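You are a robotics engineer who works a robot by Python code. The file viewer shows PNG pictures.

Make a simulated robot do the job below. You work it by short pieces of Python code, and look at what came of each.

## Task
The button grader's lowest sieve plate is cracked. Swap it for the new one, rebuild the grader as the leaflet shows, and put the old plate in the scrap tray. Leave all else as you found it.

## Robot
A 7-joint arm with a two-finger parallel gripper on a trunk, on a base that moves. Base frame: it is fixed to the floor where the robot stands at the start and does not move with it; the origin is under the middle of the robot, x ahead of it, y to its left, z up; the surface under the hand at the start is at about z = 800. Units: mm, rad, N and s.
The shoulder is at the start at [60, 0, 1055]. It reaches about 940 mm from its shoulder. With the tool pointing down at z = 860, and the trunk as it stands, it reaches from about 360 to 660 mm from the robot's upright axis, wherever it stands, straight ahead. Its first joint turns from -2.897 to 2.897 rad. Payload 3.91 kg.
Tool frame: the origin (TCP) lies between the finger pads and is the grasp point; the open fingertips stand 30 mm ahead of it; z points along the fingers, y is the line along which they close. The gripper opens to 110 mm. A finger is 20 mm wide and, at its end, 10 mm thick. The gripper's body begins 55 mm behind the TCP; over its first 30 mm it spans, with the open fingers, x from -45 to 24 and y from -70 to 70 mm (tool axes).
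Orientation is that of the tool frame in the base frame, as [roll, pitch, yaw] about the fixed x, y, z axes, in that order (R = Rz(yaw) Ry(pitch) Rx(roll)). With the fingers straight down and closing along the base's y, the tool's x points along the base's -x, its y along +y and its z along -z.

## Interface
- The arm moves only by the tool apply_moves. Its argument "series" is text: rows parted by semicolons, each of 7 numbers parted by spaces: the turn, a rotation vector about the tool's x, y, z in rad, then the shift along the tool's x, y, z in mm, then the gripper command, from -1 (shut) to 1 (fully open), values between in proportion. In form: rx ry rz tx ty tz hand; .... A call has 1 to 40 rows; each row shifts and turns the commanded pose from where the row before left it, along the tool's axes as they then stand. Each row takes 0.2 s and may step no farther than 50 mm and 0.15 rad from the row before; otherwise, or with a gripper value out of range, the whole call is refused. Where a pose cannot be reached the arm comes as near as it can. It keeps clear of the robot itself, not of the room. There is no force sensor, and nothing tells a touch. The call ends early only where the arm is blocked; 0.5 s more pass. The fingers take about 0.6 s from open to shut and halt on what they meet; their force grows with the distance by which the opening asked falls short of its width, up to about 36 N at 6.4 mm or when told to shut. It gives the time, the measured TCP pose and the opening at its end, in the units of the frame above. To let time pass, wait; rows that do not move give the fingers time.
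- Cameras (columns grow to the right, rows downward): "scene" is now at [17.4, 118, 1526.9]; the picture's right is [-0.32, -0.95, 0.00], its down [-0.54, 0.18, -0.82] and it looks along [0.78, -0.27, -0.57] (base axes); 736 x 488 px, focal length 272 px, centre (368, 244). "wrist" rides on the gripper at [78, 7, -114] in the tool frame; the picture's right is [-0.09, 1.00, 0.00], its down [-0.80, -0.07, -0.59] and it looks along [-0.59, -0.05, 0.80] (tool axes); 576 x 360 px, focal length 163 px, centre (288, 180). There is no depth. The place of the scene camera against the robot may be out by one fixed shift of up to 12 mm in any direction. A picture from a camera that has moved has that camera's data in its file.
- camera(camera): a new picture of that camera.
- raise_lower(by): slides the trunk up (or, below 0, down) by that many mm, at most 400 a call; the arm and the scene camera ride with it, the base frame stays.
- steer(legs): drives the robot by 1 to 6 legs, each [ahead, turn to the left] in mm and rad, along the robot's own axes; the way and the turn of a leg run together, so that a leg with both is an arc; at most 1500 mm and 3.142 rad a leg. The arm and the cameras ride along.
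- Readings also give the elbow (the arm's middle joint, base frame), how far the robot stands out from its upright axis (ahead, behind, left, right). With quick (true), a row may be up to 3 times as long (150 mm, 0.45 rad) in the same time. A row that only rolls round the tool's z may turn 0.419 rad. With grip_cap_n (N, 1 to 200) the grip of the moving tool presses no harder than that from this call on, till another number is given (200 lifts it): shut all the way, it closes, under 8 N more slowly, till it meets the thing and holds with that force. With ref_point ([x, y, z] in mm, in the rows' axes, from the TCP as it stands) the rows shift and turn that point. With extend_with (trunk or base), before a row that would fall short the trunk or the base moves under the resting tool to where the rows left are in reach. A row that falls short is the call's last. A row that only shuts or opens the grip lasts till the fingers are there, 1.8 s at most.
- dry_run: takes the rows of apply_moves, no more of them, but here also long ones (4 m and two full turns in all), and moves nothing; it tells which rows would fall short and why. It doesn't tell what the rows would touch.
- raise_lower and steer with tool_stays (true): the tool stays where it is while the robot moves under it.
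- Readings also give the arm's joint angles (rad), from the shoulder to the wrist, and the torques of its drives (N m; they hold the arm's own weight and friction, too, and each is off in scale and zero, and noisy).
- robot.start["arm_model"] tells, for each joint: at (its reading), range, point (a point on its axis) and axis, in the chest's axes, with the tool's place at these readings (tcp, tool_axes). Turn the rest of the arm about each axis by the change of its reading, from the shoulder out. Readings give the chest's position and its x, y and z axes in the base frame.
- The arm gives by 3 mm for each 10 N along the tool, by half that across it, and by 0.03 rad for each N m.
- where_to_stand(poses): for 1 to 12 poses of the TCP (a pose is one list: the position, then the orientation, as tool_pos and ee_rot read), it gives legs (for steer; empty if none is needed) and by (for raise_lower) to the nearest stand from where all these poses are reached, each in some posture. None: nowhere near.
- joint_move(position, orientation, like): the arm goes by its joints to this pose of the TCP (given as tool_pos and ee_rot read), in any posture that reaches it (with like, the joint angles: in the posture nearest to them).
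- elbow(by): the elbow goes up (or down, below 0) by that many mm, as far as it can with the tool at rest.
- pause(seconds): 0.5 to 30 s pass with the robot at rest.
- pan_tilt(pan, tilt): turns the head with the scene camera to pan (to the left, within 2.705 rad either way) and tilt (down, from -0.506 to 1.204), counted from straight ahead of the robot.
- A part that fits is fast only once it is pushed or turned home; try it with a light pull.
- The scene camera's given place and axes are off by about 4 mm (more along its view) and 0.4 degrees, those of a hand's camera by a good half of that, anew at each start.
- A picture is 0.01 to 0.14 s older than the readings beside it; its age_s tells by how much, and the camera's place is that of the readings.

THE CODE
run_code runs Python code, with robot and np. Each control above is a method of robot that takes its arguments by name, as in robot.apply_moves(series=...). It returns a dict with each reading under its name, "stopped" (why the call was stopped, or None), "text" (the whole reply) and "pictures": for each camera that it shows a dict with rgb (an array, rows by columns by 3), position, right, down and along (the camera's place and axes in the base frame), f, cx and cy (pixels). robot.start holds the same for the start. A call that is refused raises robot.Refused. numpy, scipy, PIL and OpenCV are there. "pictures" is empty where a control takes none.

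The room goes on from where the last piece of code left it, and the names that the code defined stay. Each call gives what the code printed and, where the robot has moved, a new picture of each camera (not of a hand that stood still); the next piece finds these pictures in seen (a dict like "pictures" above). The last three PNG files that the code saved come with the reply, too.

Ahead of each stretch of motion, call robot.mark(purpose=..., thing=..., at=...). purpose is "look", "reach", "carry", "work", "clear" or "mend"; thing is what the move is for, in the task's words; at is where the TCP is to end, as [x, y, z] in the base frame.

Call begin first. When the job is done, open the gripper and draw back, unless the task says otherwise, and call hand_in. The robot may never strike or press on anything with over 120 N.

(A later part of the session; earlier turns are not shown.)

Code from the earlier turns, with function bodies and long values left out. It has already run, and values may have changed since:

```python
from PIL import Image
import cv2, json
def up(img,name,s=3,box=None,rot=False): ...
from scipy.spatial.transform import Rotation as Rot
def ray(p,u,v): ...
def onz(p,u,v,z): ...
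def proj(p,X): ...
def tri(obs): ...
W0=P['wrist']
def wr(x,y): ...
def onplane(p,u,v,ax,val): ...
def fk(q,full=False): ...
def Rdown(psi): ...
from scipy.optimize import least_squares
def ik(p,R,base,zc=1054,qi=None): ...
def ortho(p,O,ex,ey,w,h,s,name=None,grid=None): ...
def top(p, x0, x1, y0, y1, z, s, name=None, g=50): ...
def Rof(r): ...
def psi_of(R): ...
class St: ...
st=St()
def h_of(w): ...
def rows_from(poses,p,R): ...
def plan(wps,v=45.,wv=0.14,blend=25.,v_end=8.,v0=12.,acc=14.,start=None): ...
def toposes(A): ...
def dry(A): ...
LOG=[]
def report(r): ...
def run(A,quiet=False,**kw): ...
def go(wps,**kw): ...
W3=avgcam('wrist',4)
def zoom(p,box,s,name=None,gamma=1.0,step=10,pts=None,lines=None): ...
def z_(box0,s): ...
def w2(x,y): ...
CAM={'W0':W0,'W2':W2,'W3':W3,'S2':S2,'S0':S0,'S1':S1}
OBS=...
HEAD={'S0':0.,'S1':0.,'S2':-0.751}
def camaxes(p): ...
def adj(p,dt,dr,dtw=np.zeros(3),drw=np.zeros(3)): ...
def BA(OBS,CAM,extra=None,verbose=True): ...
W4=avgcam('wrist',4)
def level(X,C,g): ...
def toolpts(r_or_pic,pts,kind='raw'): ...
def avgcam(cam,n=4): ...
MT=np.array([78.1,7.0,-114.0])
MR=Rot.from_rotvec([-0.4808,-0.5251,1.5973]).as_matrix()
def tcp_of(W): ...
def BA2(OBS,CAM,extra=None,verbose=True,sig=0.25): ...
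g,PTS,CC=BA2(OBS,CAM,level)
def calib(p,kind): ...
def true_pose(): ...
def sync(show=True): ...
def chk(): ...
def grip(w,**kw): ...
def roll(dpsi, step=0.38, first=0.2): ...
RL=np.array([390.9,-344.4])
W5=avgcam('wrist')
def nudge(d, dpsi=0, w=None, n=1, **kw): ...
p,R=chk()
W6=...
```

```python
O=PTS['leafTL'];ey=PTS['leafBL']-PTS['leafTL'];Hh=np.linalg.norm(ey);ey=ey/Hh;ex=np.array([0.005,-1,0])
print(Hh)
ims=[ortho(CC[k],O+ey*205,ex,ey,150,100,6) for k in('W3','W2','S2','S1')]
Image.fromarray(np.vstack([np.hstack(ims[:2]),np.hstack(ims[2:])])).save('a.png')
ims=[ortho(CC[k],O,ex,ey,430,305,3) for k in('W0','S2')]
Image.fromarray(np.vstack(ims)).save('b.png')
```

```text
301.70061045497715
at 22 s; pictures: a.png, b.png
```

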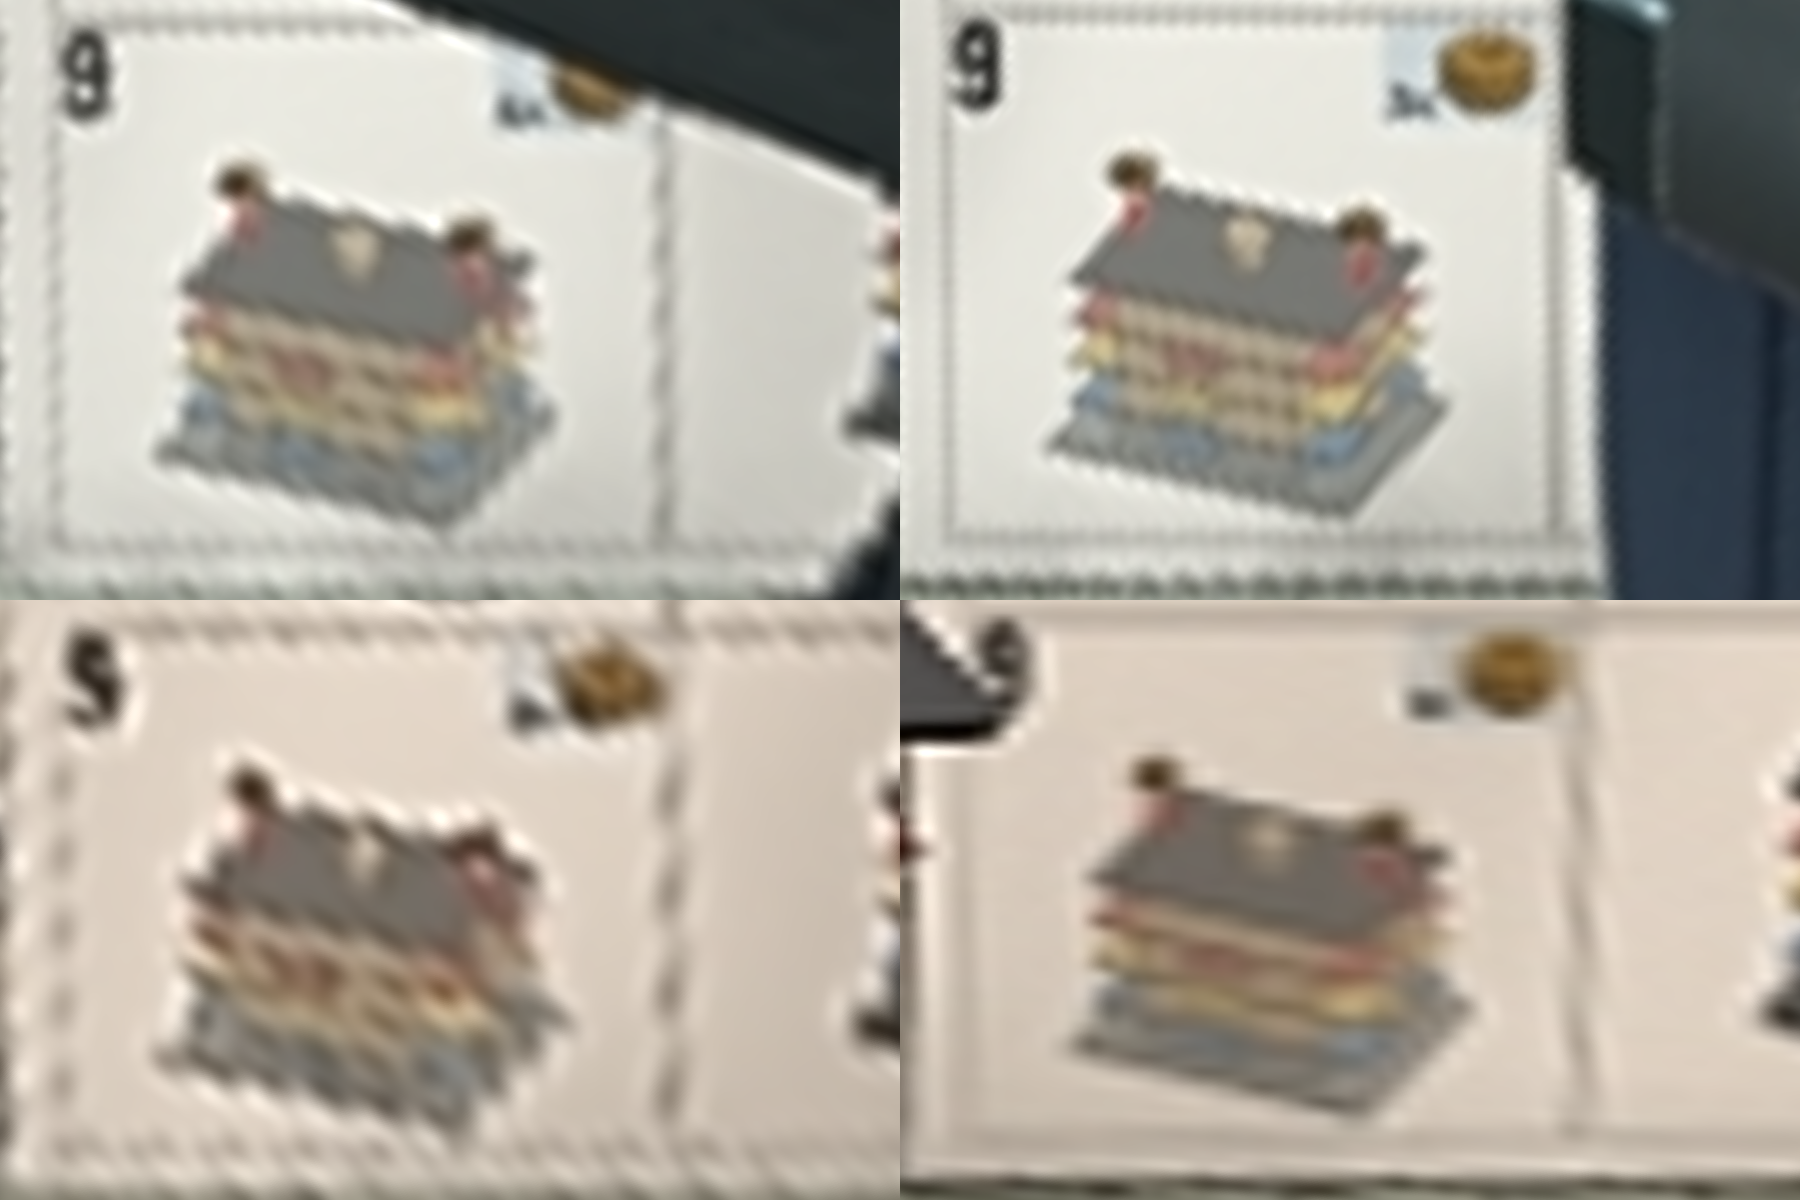

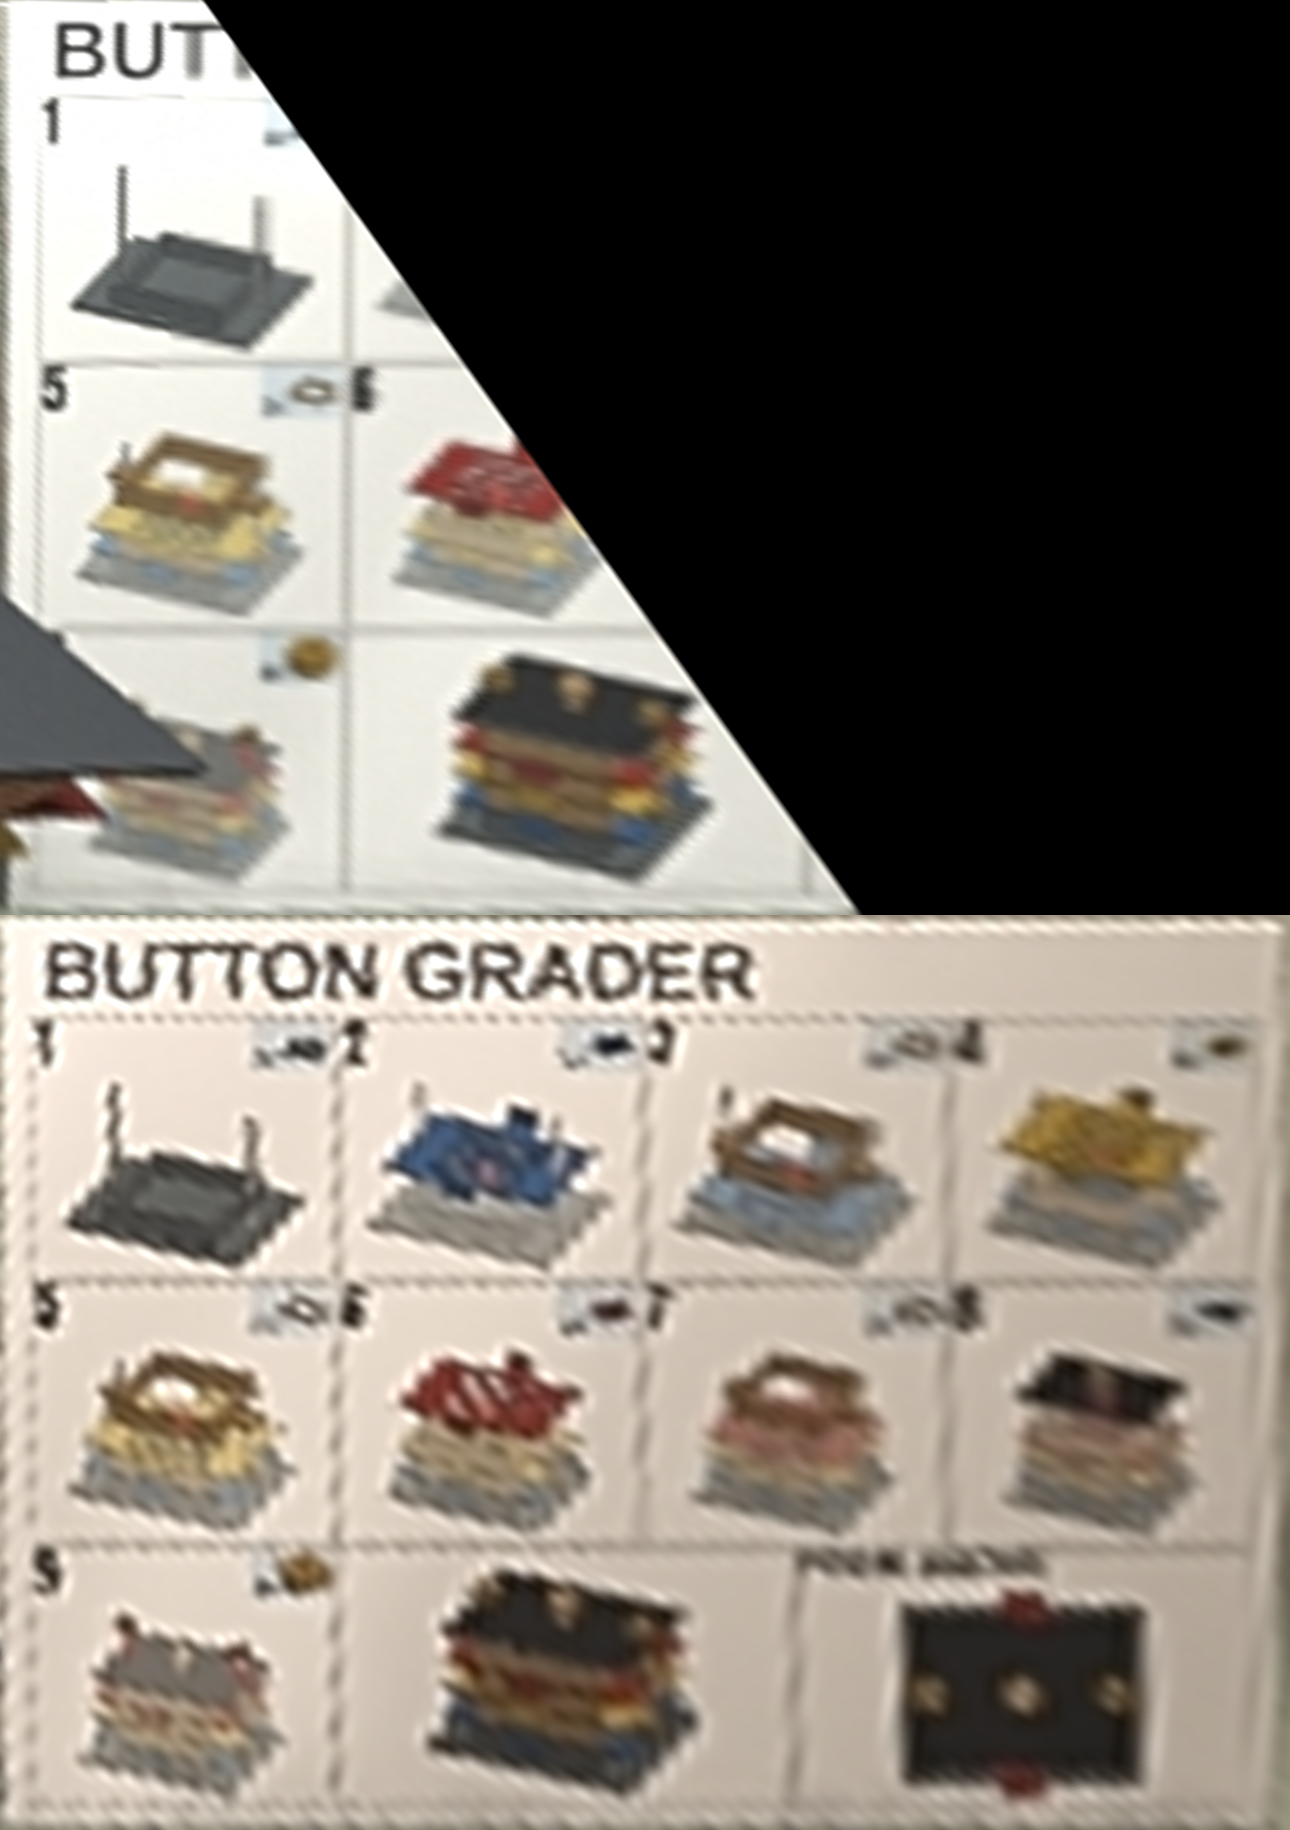

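```python
def turn(dpsi,dz,step=0.148):
    n=int(np.ceil(abs(dpsi)/step));A=[np.r_[st.p+np.array([0,0,dz])*(i+1)/n,st.psi+dpsi*(i+1)/n,st.w] for i in range(n)]
    return run(A)
def rollz(dpsi,dz,chunks=2,step=0.40,quiet=False):
    # pure-roll rows, with a few slower rows that also rise or sink
    rows=[];n_mix=chunks;rest=dpsi-np.sign(dpsi)*0.148*n_mix
    n=int(np.ceil(abs(rest)/step));idx=set(np.round(np.linspace(0,n+n_mix-1,n_mix)).astype(int)) if n_mix>1 else {0}
    for i in range(n+n_mix):
        if i in idx: rows.append('0 0 %.5f 0 0 %.3f %.4f'%(-np.sign(dpsi)*0.148,-dz/n_mix,h_of(st.w)))
        else: rows.append('0 0 %.5f 0 0 0 %.4f'%(-rest/n,h_of(st.w)))
    r=robot.apply_moves(series=';'.join(rows))
    st.p=st.p-st.R[:,2]*dz;st.R=st.R@Rot.from_euler('z',-dpsi).as_matrix();st.psi+=dpsi;st.last=r
    if not quiet: report(r)
    if r['stopped']: print(r['text']);raise RuntimeError('stopped')
    return r
robot.mark(purpose="work",thing="unscrew the left nut",at=[*RL,952])
rollz(2.8,1.5);chk()
W7=avgcam('wrist');_=zoom(calib(W7,'wrist'),(225,120,355,210),11,'a.png',0.7,pts=[PTS[k] for k in('rodL','lidNL','lidFL','knob')])
```

```text
t=24.1 cmd [ 390.9 -344.4  952. ] psi 1.550 | err [ 1.4 -1.6  1.8] rot(mrad) [-2. -2.  6.] w 24.9 stopped None
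   q [-0.208, 0.339, 0.689, 2.206, -0.339, 0.698, -1.171] tq [-0.81, -13.22, 2.44, -5.36, 0.2, -0.56, 0.09] elbow [153.6, -426.6, 1402.5] chest z 1054.8
true [ 390.94 -345.5   951.14] minus cmd [ 0.04 -1.1  -0.86] rot [-0.8  0.   6.2]
at 24 s; pictures: scene, wrist, a.png
```

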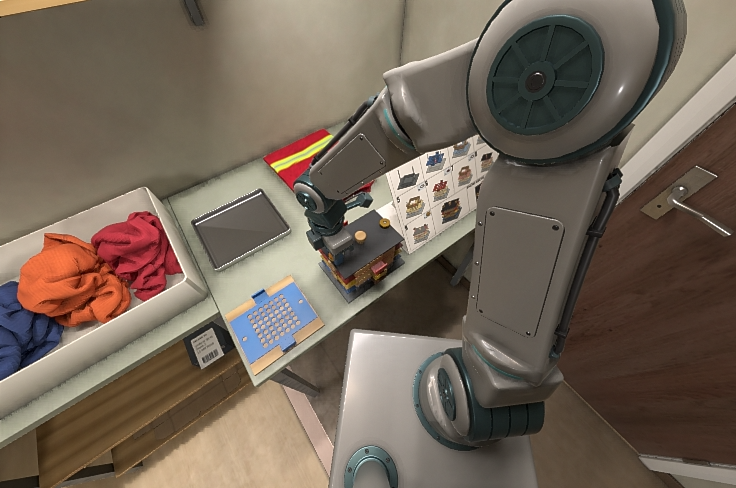

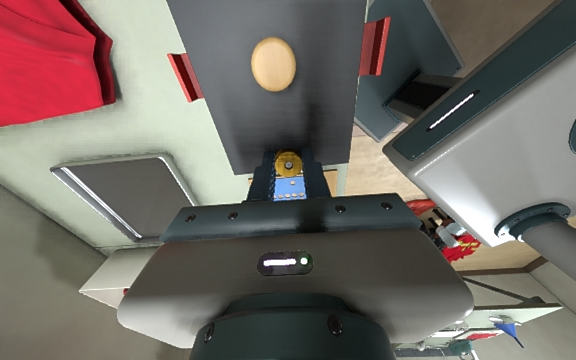

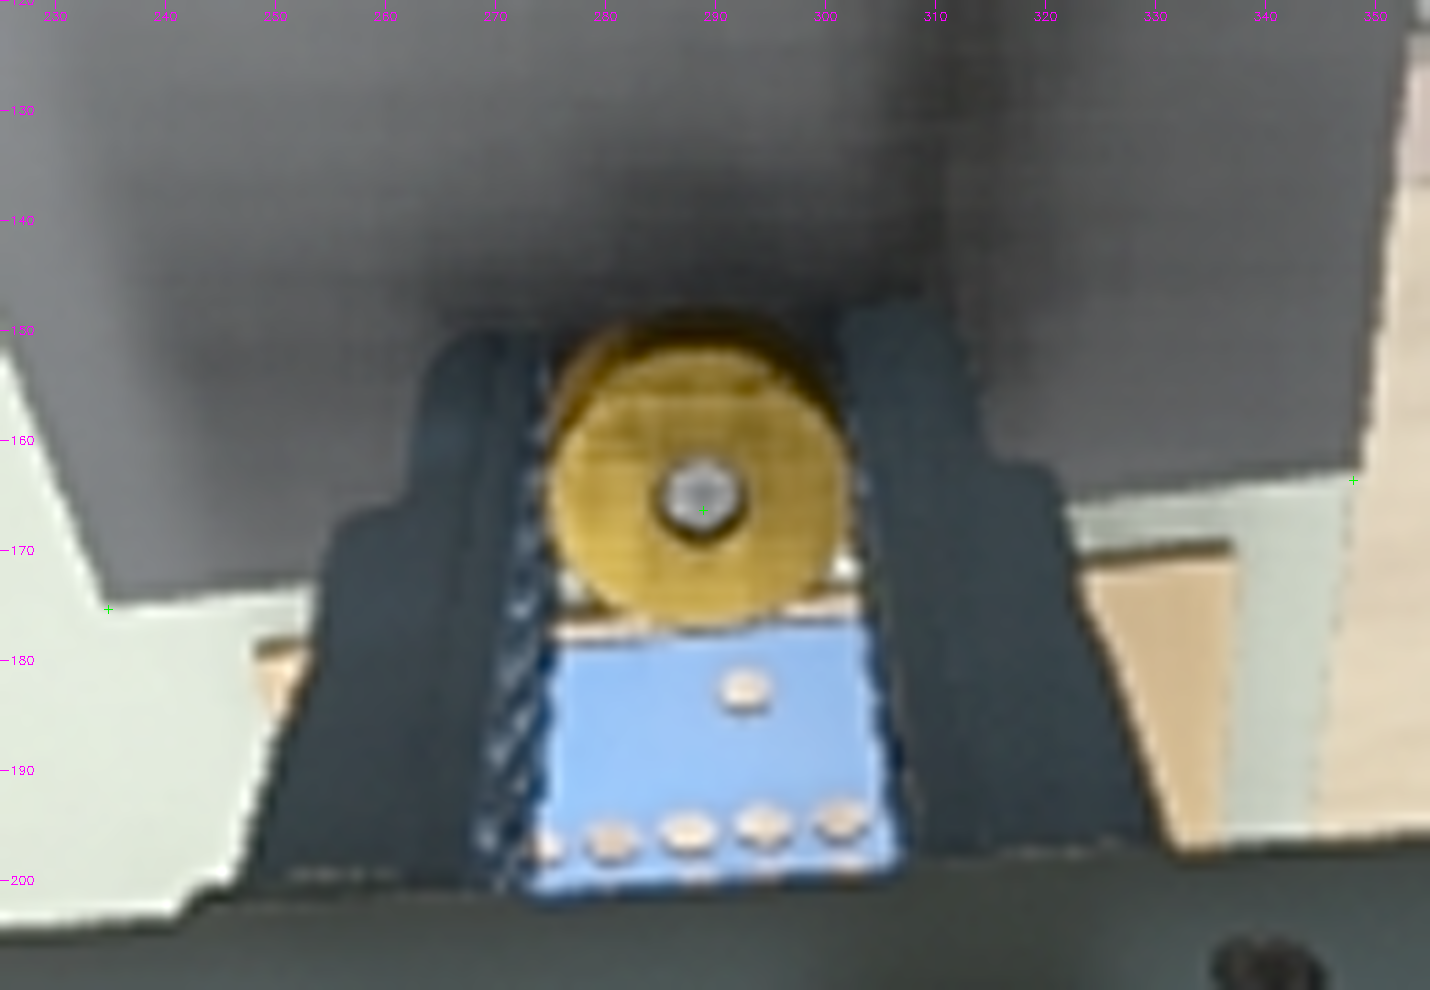

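```python
rollz(1.55,3.0);chk()
W8=avgcam('wrist');S8=avgcam('scene')
ims=[zoom(calib(w,'wrist'),(265,140,315,190),14,None,0.7) for w in (W5,W6,W7,W8)]
Image.fromarray(np.vstack([np.hstack(ims[:2]),np.hstack(ims[2:])])).save('a.png')
_=zoom(calib(W8,'wrist'),(200,40,420,210),7,'b.png',0.7,pts=[PTS[k] for k in('rodL','rodR','lidNL','lidFL','lidFR','knob','baseFL','baseNL')])
```

```text
t=25.6 cmd [ 390.9 -344.4  955. ] psi 3.100 | err [ 1.7 -1.1 -2.7] rot(mrad) [-1. -1.  6.] w 24.9 stopped None
   q [0.084, 0.476, 1.063, 2.206, -0.604, 0.785, -2.47] tq [-0.1, -15.7, 3.66, -6.93, -0.3, -0.01, 0.06] elbow [161.5, -486.6, 1384.0] chest z 1054.7
true [ 391.2  -343.89  952.83] minus cmd [ 0.3   0.51 -2.17] rot [-1.8  1.9  4.1]
at 26 s; pictures: scene, wrist, a.png, b.png
```

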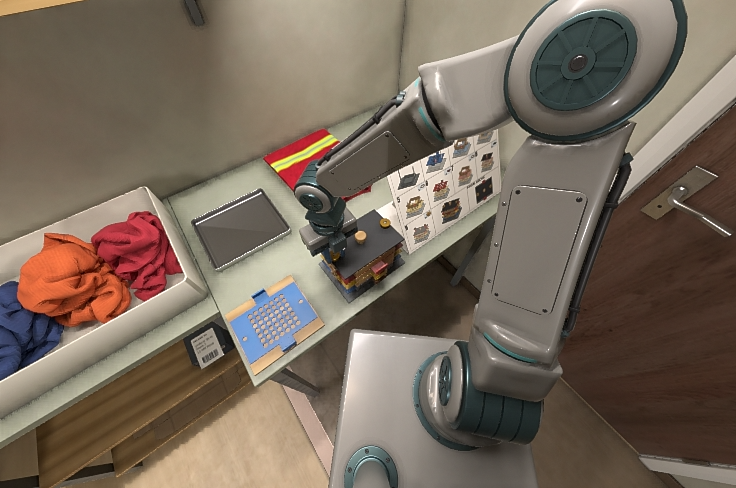

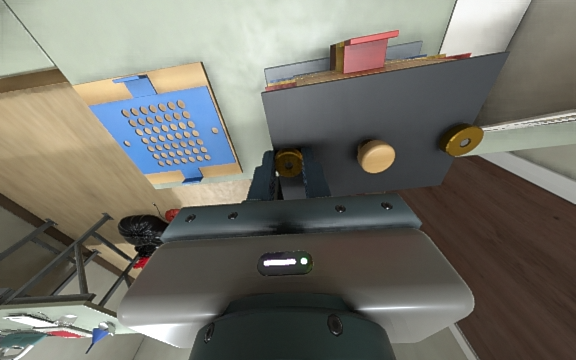

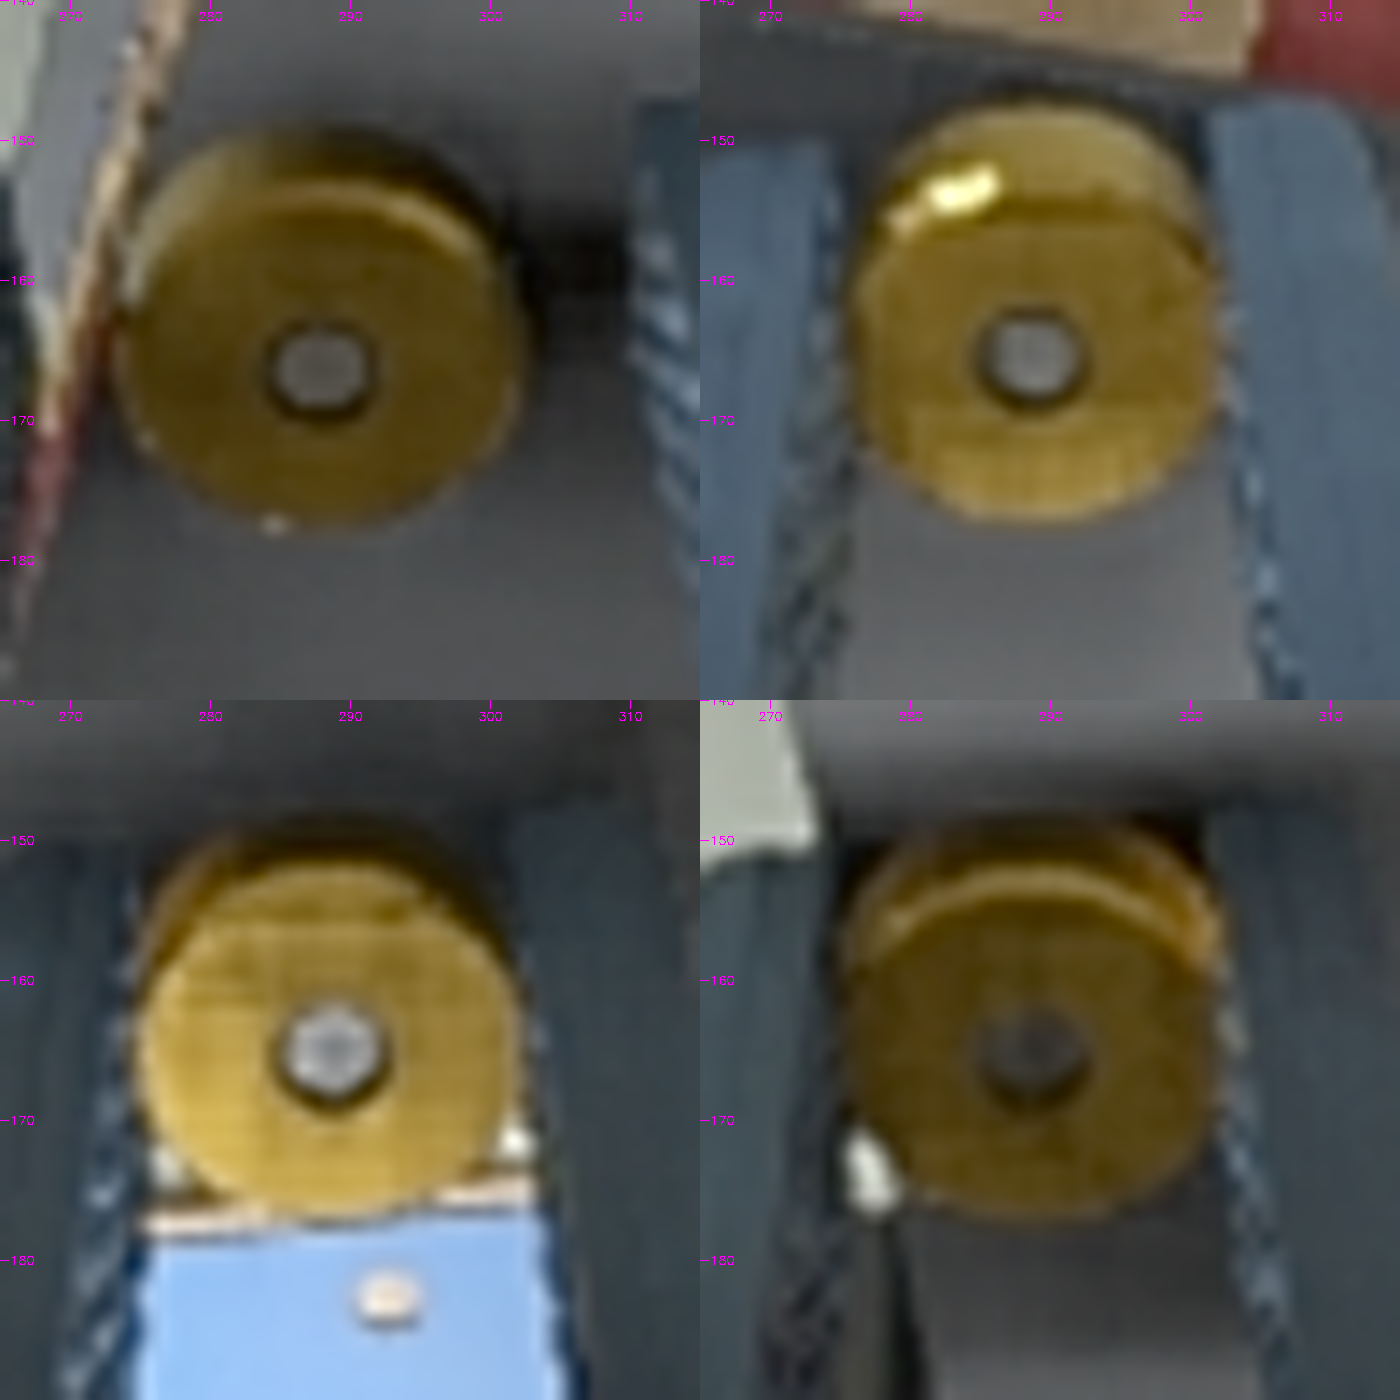

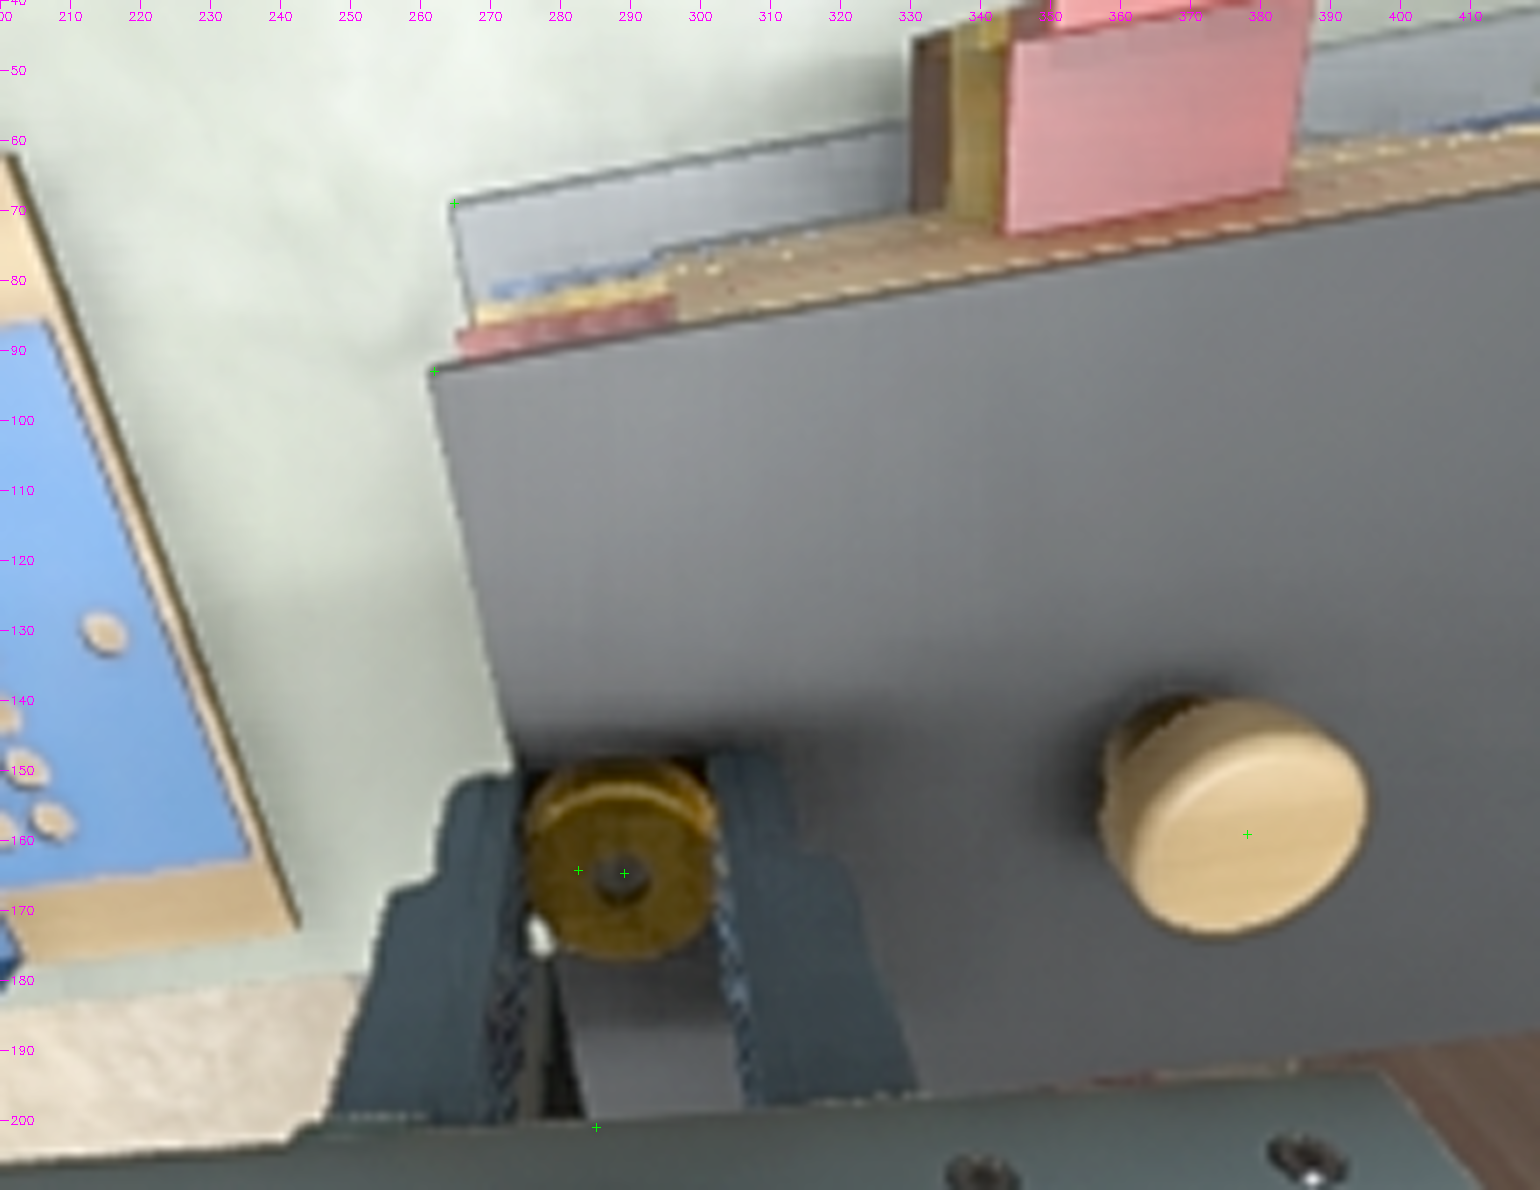

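```python
def roll_rows(dpsi,dz,w,n_mix=2,step=0.41):
    rows=[];rest=dpsi-np.sign(dpsi)*0.148*n_mix
    n=int(np.ceil(abs(rest)/step));idx=set(np.round(np.linspace(0,n+n_mix-1,n_mix)).astype(int))
    for i in range(n+n_mix):
        if i in idx: rows.append('0 0 %.5f 0 0 %.3f %.4f'%(-np.sign(dpsi)*0.148,-dz/n_mix,h_of(w)))
        else: rows.append('0 0 %.5f 0 0 0 %.4f'%(-rest/n,h_of(w)))
    return rows
print(robot.dry_run(series=';'.join(roll_rows(-6.4,-2.7,38)+roll_rows(6.6,3,38)))['text'])
robot.mark(purpose="work",thing="unscrew the left nut",at=[*RL,955])
grip(38);rollz(-6.4,-2.7);chk()
W9=avgcam('wrist')
grip(0);rollz(6.6,3.2,chunks=3);chk()
W10=avgcam('wrist')
ims=[zoom(calib(w,'wrist'),(265,140,315,190),14,None,0.6) for w in (W9,W10)]
Image.fromarray(np.hstack(ims)).save('a.png')
```

```text
every row is in reach
grip -> 38.2 t 26.1 None
t=30.5 cmd [ 390.9 -344.4  952.3] psi -3.300 | err [ 2.3 -1.3  0.7] rot(mrad) [ 2. -2.  2.] w 38.2 stopped None
   q [-1.471, 0.358, -0.761, 2.204, 0.384, 0.709, 2.997] tq [0.02, -13.44, -1.09, -4.76, -0.1, 0.18, 0.07] elbow [145.3, -286.2, 1399.9] chest z 1054.8
true [ 391.75 -343.89  953.62] minus cmd [0.85 0.51 1.32] rot [2.4 1.  1.3]
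grip -> 25.7 t 31.0 None
t=35.4 cmd [ 390.9 -344.4  955.5] psi 3.300 | err [ 0.5 -1.3 -0.3] rot(mrad) [-0. -2.  4.] w 25.1 stopped None
   q [-0.284, 0.319, 0.6, 2.206, -0.288, 0.686, -2.967] tq [-0.26, -17.66, 1.56, -7.0, -0.21, -0.19, 0.1] elbow [151.1, -416.1, 1405.3] chest z 1055.6
true [ 391.4  -344.07  953.94] minus cmd [ 0.5   0.33 -1.56] rot [-2.2 -3.4  5.3]
at 35 s; pictures: scene, wrist, a.png
```

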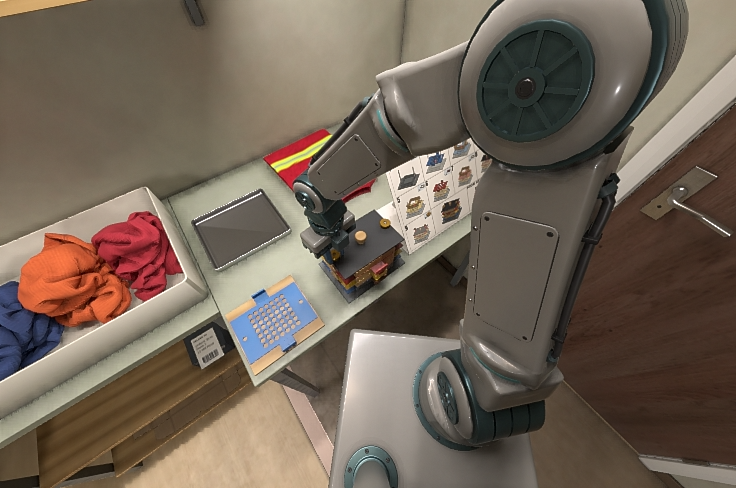

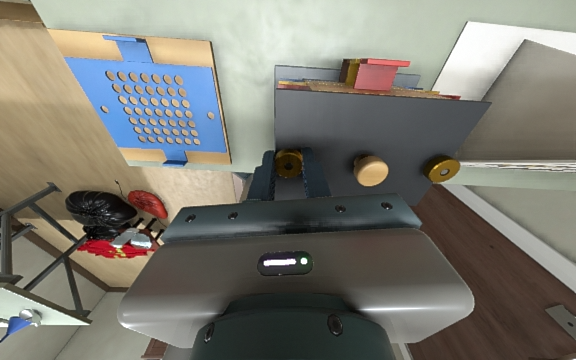

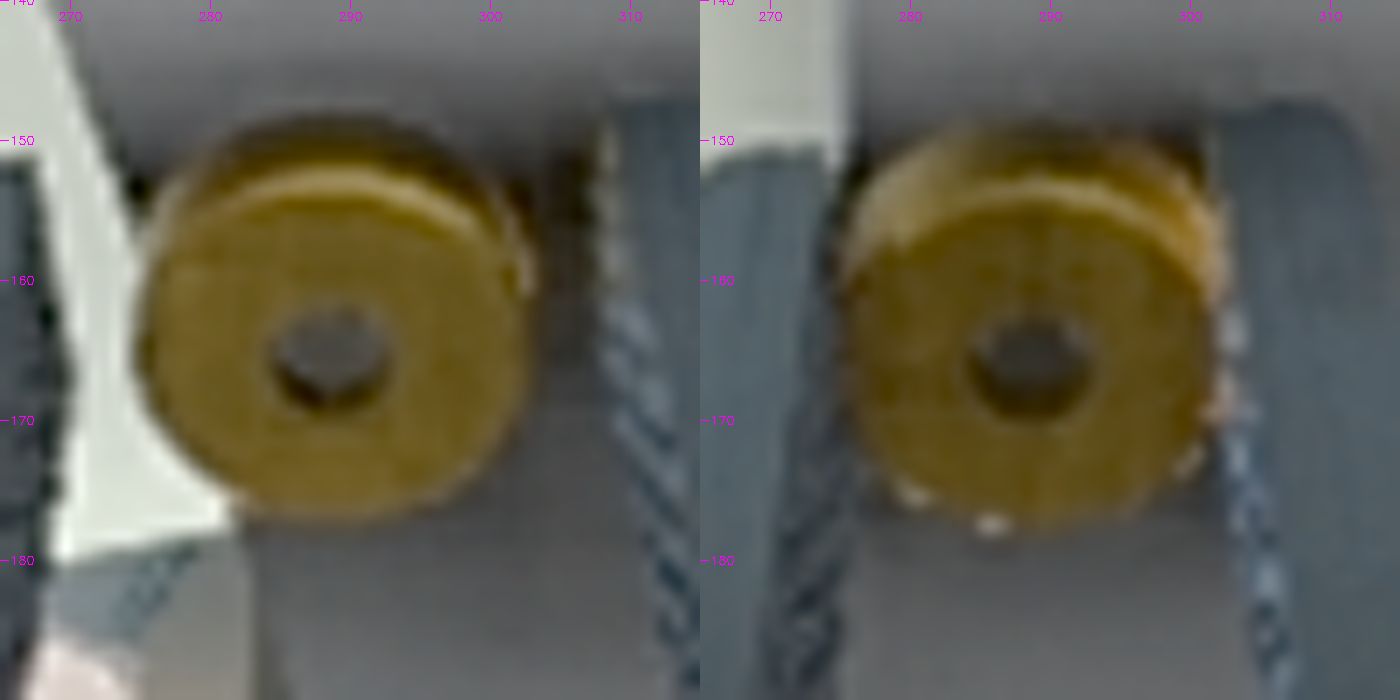

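```python
def stroke(psi0,psi1,z0,z1,wopen=38):
    grip(wopen);rollz(psi0-st.psi,z0-st.p[2],quiet=True)
    Wa=avgcam('wrist',2)
    grip(0);rollz(psi1-psi0,z1-z0,chunks=3);chk()
    Wb=avgcam('wrist')
    ims=[zoom(calib(w,'wrist'),(265,140,315,190),14,None,0.6) for w in (Wa,Wb)]
    Image.fromarray(np.hstack(ims)).save('a.png');return Wa,Wb
robot.mark(purpose="work",thing="unscrew the left nut",at=[*RL,957.5])
Wa,Wb=stroke(-3.1,3.15,953.6,957.6)
```

```text
grip -> 37.8 t 36.0 None
grip -> 25.6 t 41.2 None
t=45.4 cmd [ 390.9 -344.4  957.6] psi 3.150 | err [ 1.7 -2.  -2.4] rot(mrad) [-2. -2.  5.] w 24.9 stopped None
   q [-0.305, 0.309, 0.572, 2.204, -0.264, 0.689, -2.838] tq [0.25, -16.81, 1.63, -6.32, -0.32, -0.27, 0.03] elbow [149.8, -413.2, 1406.3] chest z 1055.0
true [ 389.98 -344.26  956.05] minus cmd [-0.92  0.14 -1.55] rot [-0.5 -3.2  4.5]
at 45 s; pictures: scene, wrist, a.png
```

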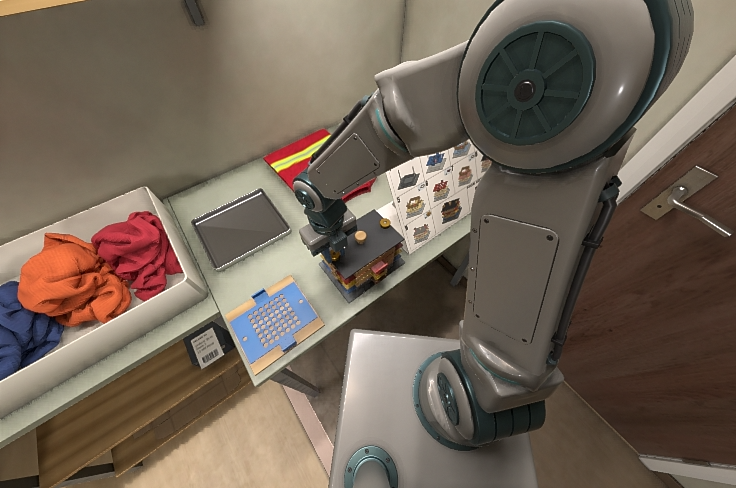

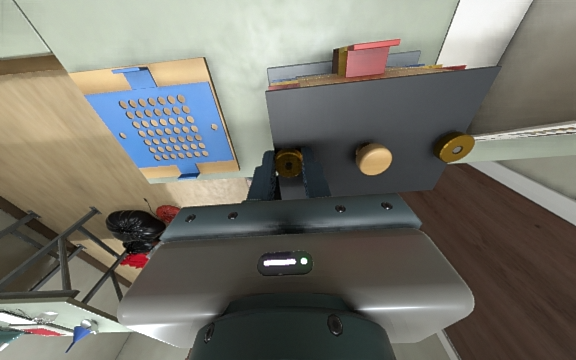

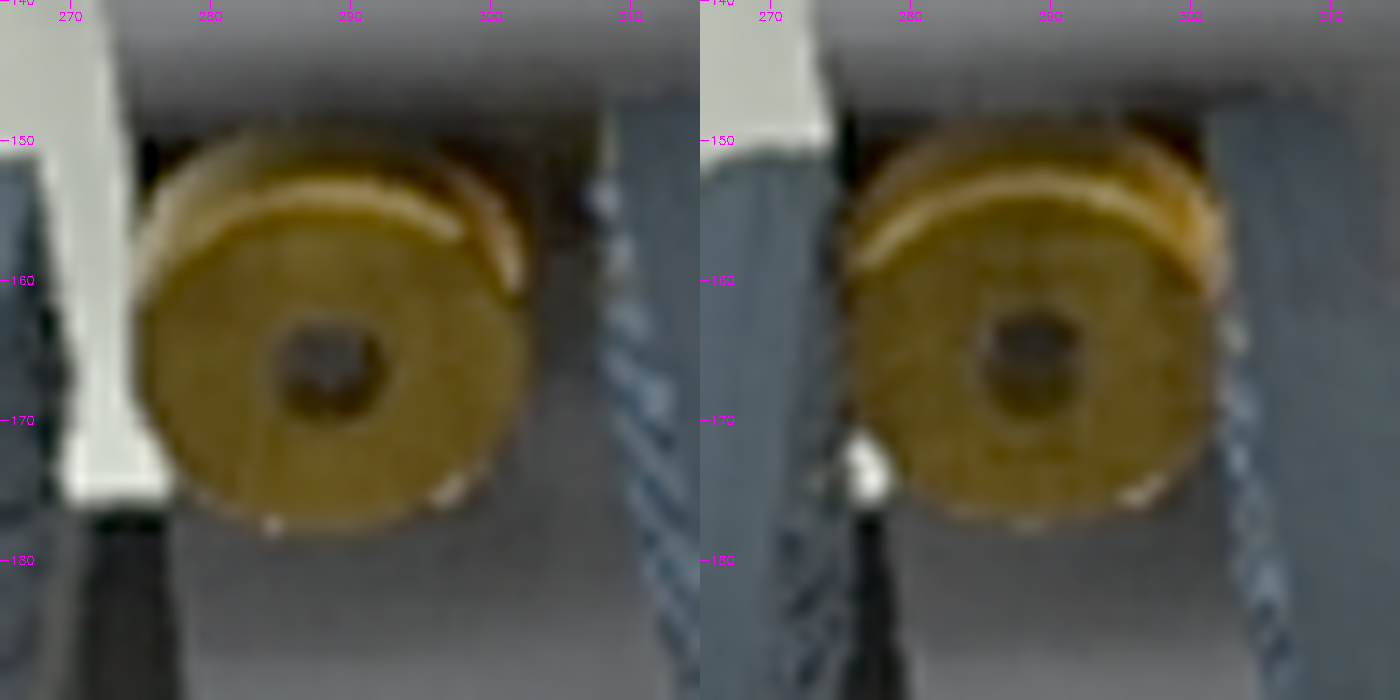

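```python
from scipy.ndimage import map_coordinates, gaussian_filter
GC=np.array([392.2,-422.4]);GY=0.016
def G(x,y,z,c=None,yaw=None):
    c=GC if c is None else c;yaw=GY if yaw is None else yaw
    return np.array([c[0]+x*np.cos(yaw)-y*np.sin(yaw),c[1]+x*np.sin(yaw)+y*np.cos(yaw),z])
def rect(hx,hy,z,**k):
    P=[G(-hx,hy,z,**k),G(-hx,-hy,z,**k),G(hx,-hy,z,**k),G(hx,hy,z,**k)];return [np.linspace(P[i],P[(i+1)%4],24)[1:-1] for i in range(4)]
def circ(c,r,n=28):
    t=np.linspace(0,2*np.pi,n+1);return [np.stack([c[0]+r*np.cos(t),c[1]+r*np.sin(t),c[2]+0*t],1)]
HM=np.zeros((360,576),np.uint8)
cv2.fillPoly(HM,[np.array([[160,240],[176,203],[402,190],[424,226],[478,295],[470,360],[112,360],[112,305]])],1)
def handmask(W,w):
    m=HM.copy();p_,R_=tcp_of(W['raw']) if 'raw' in W else tcp_of(W)
    for s in(-1,1):
        P=[p_+R_@[x,s*y,z] for x in(-12,13) for (y,z) in((w/2-2,32),(w/2+12,32),(w/2+19,14),(w/2+22,-55),(w/2-2,-55))]
        cv2.fillConvexPoly(m,cv2.convexHull(proj(W,np.array(P)).astype(np.int32)),1)
    return m
def find_edges(W,curves,mask=None,rng=3.0,thr=4.):
    img=W['rgb'].astype(float);out=[]
    s=np.arange(-rng-1,rng+1.01,0.25)
    for ci,Cv in enumerate(curves):
        Cv=np.array(Cv);dep=(Cv-W['position'])@W['along']
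        uv=proj(W,Cv);t=np.gradient(uv,axis=0);t/=np.linalg.norm(t,axis=1)[:,None]+1e-9;n=np.stack([-t[:,1],t[:,0]],1)
        for i in range(len(Cv)):
            u,v=uv[i]
            if dep[i]<20 or not(5<u<img.shape[1]-5 and 5<v<img.shape[0]-5): continue
            if mask is not None and mask[int(v),int(u)]: continue
            prof=0
            for o in(-1,0,1):
                xy=uv[i]+s[:,None]*n[i]+o*t[i]-0.5
                prof=prof+np.stack([map_coordinates(img[...,c],[xy[:,1],xy[:,0]],order=1) for c in range(3)],1)/3
            gr=np.linalg.norm(prof[4:]-prof[:-4],axis=1);gr=gaussian_filter(gr,1);ss=s[2:-2]
            k=np.argmax(gr*np.exp(-0.5*(ss/(rng*1.2))**2))
            while 0<k<len(gr)-1 and (gr[k+1]>gr[k] or gr[k-1]>gr[k]): k+=1 if gr[k+1]>gr[k] else -1
            if k==0 or k==len(gr)-1 or gr[k]<thr: continue
            dk=0.5*(gr[k-1]-gr[k+1])/(gr[k-1]-2*gr[k]+gr[k+1]-1e-9)
            out.append((ci,i,uv[i]+(ss[k]+dk*0.25)*n[i],n[i]))
    return out
def fitcam(Wraw,curves,w,it=3,show=False):
    W=calib(Wraw,'wrist');W['raw']=Wraw;mask=handmask(W,w);p0,R0=tcp_of(Wraw);x=np.zeros(6)
    def mk(x):
        Rw=Rot.from_rotvec(x[3:]/1000).as_matrix();q=dict(W);q['position']=p0+x[:3]+Rw@(W['position']-p0)
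        for k in('right','down','along'): q[k]=Rw@W[k]
        return q
    for j in range(it):
        E=find_edges(mk(x),curves,mask,rng=3 if j==0 else 1.5)
        X=np.array([curves[c][i] for c,i,_,_ in E]);U=np.array([e[2] for e in E]);N=np.array([e[3] for e in E])
        s=least_squares(lambda x:np.r_[((proj(mk(x),X)-U)*N).sum(1)/0.6,x[:3]/1.0,x[3:]/2.0],x,loss='cauchy',f_scale=1.0);x=s.x
    q=mk(x);q['tcp']=p0+x[:3];q['R']=Rot.from_rotvec(x[3:]/1000).as_matrix()@R0
    if show: print('fit tcp',q['tcp'],'corr',x,'n',len(E),'med',np.median(np.abs(s.fun[:-6]))*0.6)
    return q
NC=np.array([393.2,-146.3]);NY=0.0175
def static_curves(lid=True):
    c=rect(61.8,91.8,805.5,c=NC,yaw=NY)+rect(88.7,94,801.2,c=NC+[0,0],yaw=NY)[0:3:2]
    if lid: c+=rect(61.7,91.8,917.4)+circ(G(0,0,942.4),12.5)
    return c
for nm,W,w in [('W4',W4,48),('W5',W5,43),('W6',W6,25),('W7',W7,25),('W8',W8,25),('W9',W9,38),('W10',W10,25),('Wa',Wa,38),('Wb',Wb,25)]:
    print(nm,end=' ');q=fitcam(W,static_curves(),w,show=True)
_=zoom(q,(60,20,520,220),3,'a.png',lines=static_curves())
```

```text
W4 fit tcp [ 391.28 -342.38  974.85] corr [-0.96  0.08 -1.57 -0.5  -7.82  0.75] n 181 med 0.2266807448151651
W5 fit tcp [ 391.11 -344.37  950.25] corr [ -1.57   0.75  -1.23  -0.97 -13.37   1.12] n 156 med 0.21251231097272183
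W6 fit tcp [ 391.04 -346.86  951.45] corr [ 0.78 -2.61  0.25 20.17  5.64 -0.95] n 65 med 0.10620216926897387
W7 fit tcp [ 390.87 -346.    951.57] corr [-0.07 -0.5   0.43 11.13 -0.25 -4.28] n 71 med 0.21253807002272332
W8 fit tcp [ 390.29 -344.36  951.74] corr [-0.91 -0.48 -1.1   1.98 -8.55 -1.96] n 215 med 0.2757307789811295
W9 fit tcp [ 390.47 -344.56  951.57] corr [-1.28 -0.67 -2.05  0.52 -6.76 -0.66] n 222 med 0.25825141641330684
W10 fit tcp [ 390.87 -343.25  952.81] corr [-0.53  0.82 -1.13 -2.64 -3.22 -1.8 ] n 197 med 0.2588880417793946
Wa fit tcp [ 390.89 -344.84  952.55] corr [-2.05 -0.53 -0.73  0.2  -6.76  1.1 ] n 217 med 0.30735675920094835
Wb fit tcp [ 390.58 -344.34  954.48] corr [ 0.6  -0.08 -1.56 -0.29 -7.24 -1.37] n 209 med 0.2934898479792291
at 45 s; pictures: a.png
```

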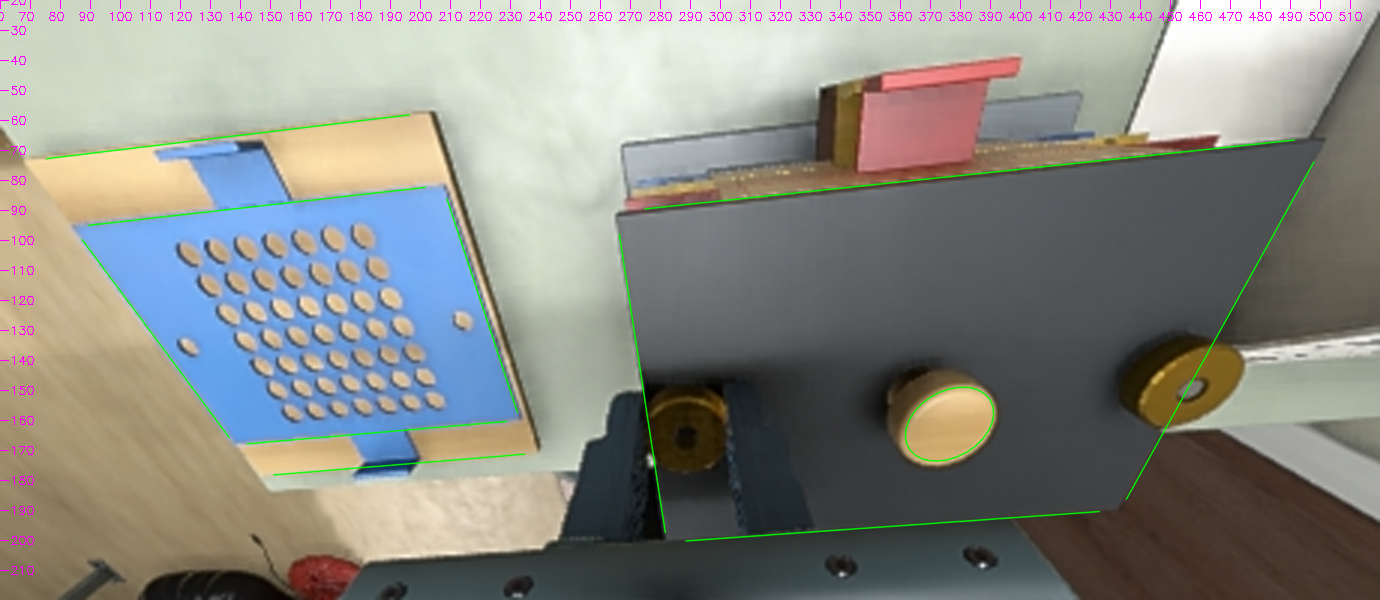

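```python
PICS={'W5':(W5,43),'W6':(W6,25),'W7':(W7,25),'W8':(W8,25),'W9':(W9,38),'W10':(W10,25),'Wa3':(Wa,38),'Wb3':(Wb,25)}
robot.mark(purpose="work",thing="unscrew the left nut",at=[*RL,959.5])
Wa,Wb=stroke(-3.1,3.15,955.1,959.6)
for W,w in((Wa,38),(Wb,25)): q=fitcam(W,static_curves(),w,show=True)
```

```text
grip -> 38.3 t 46.1 None
grip -> 25.0 t 50.5 None
t=54.7 cmd [ 390.9 -344.4  959.6] psi 3.150 | err [ 1.2 -0.3 -3.8] rot(mrad) [-5. -3.  3.] w 25.0 stopped None
   q [-0.311, 0.307, 0.567, 2.204, -0.262, 0.691, -2.838] tq [1.26, -18.9, 1.2, -7.45, -0.49, 0.54, 0.02] elbow [148.3, -409.4, 1407.2] chest z 1056.0
true [ 391.14 -343.77  955.38] minus cmd [ 0.24  0.63 -4.22] rot [-2.  -0.1  1.1]
fit tcp [ 390.66 -344.52  953.37] corr [ 0.32  0.95 -1.05  1.32 -5.89  0.28] n 220 med 0.30345588274468893
fit tcp [ 390.49 -344.27  954.69] corr [-0.66 -0.5  -0.7  -0.81 -7.69  0.26] n 208 med 0.2800311689916366
at 55 s; pictures: scene, wrist, a.png
```

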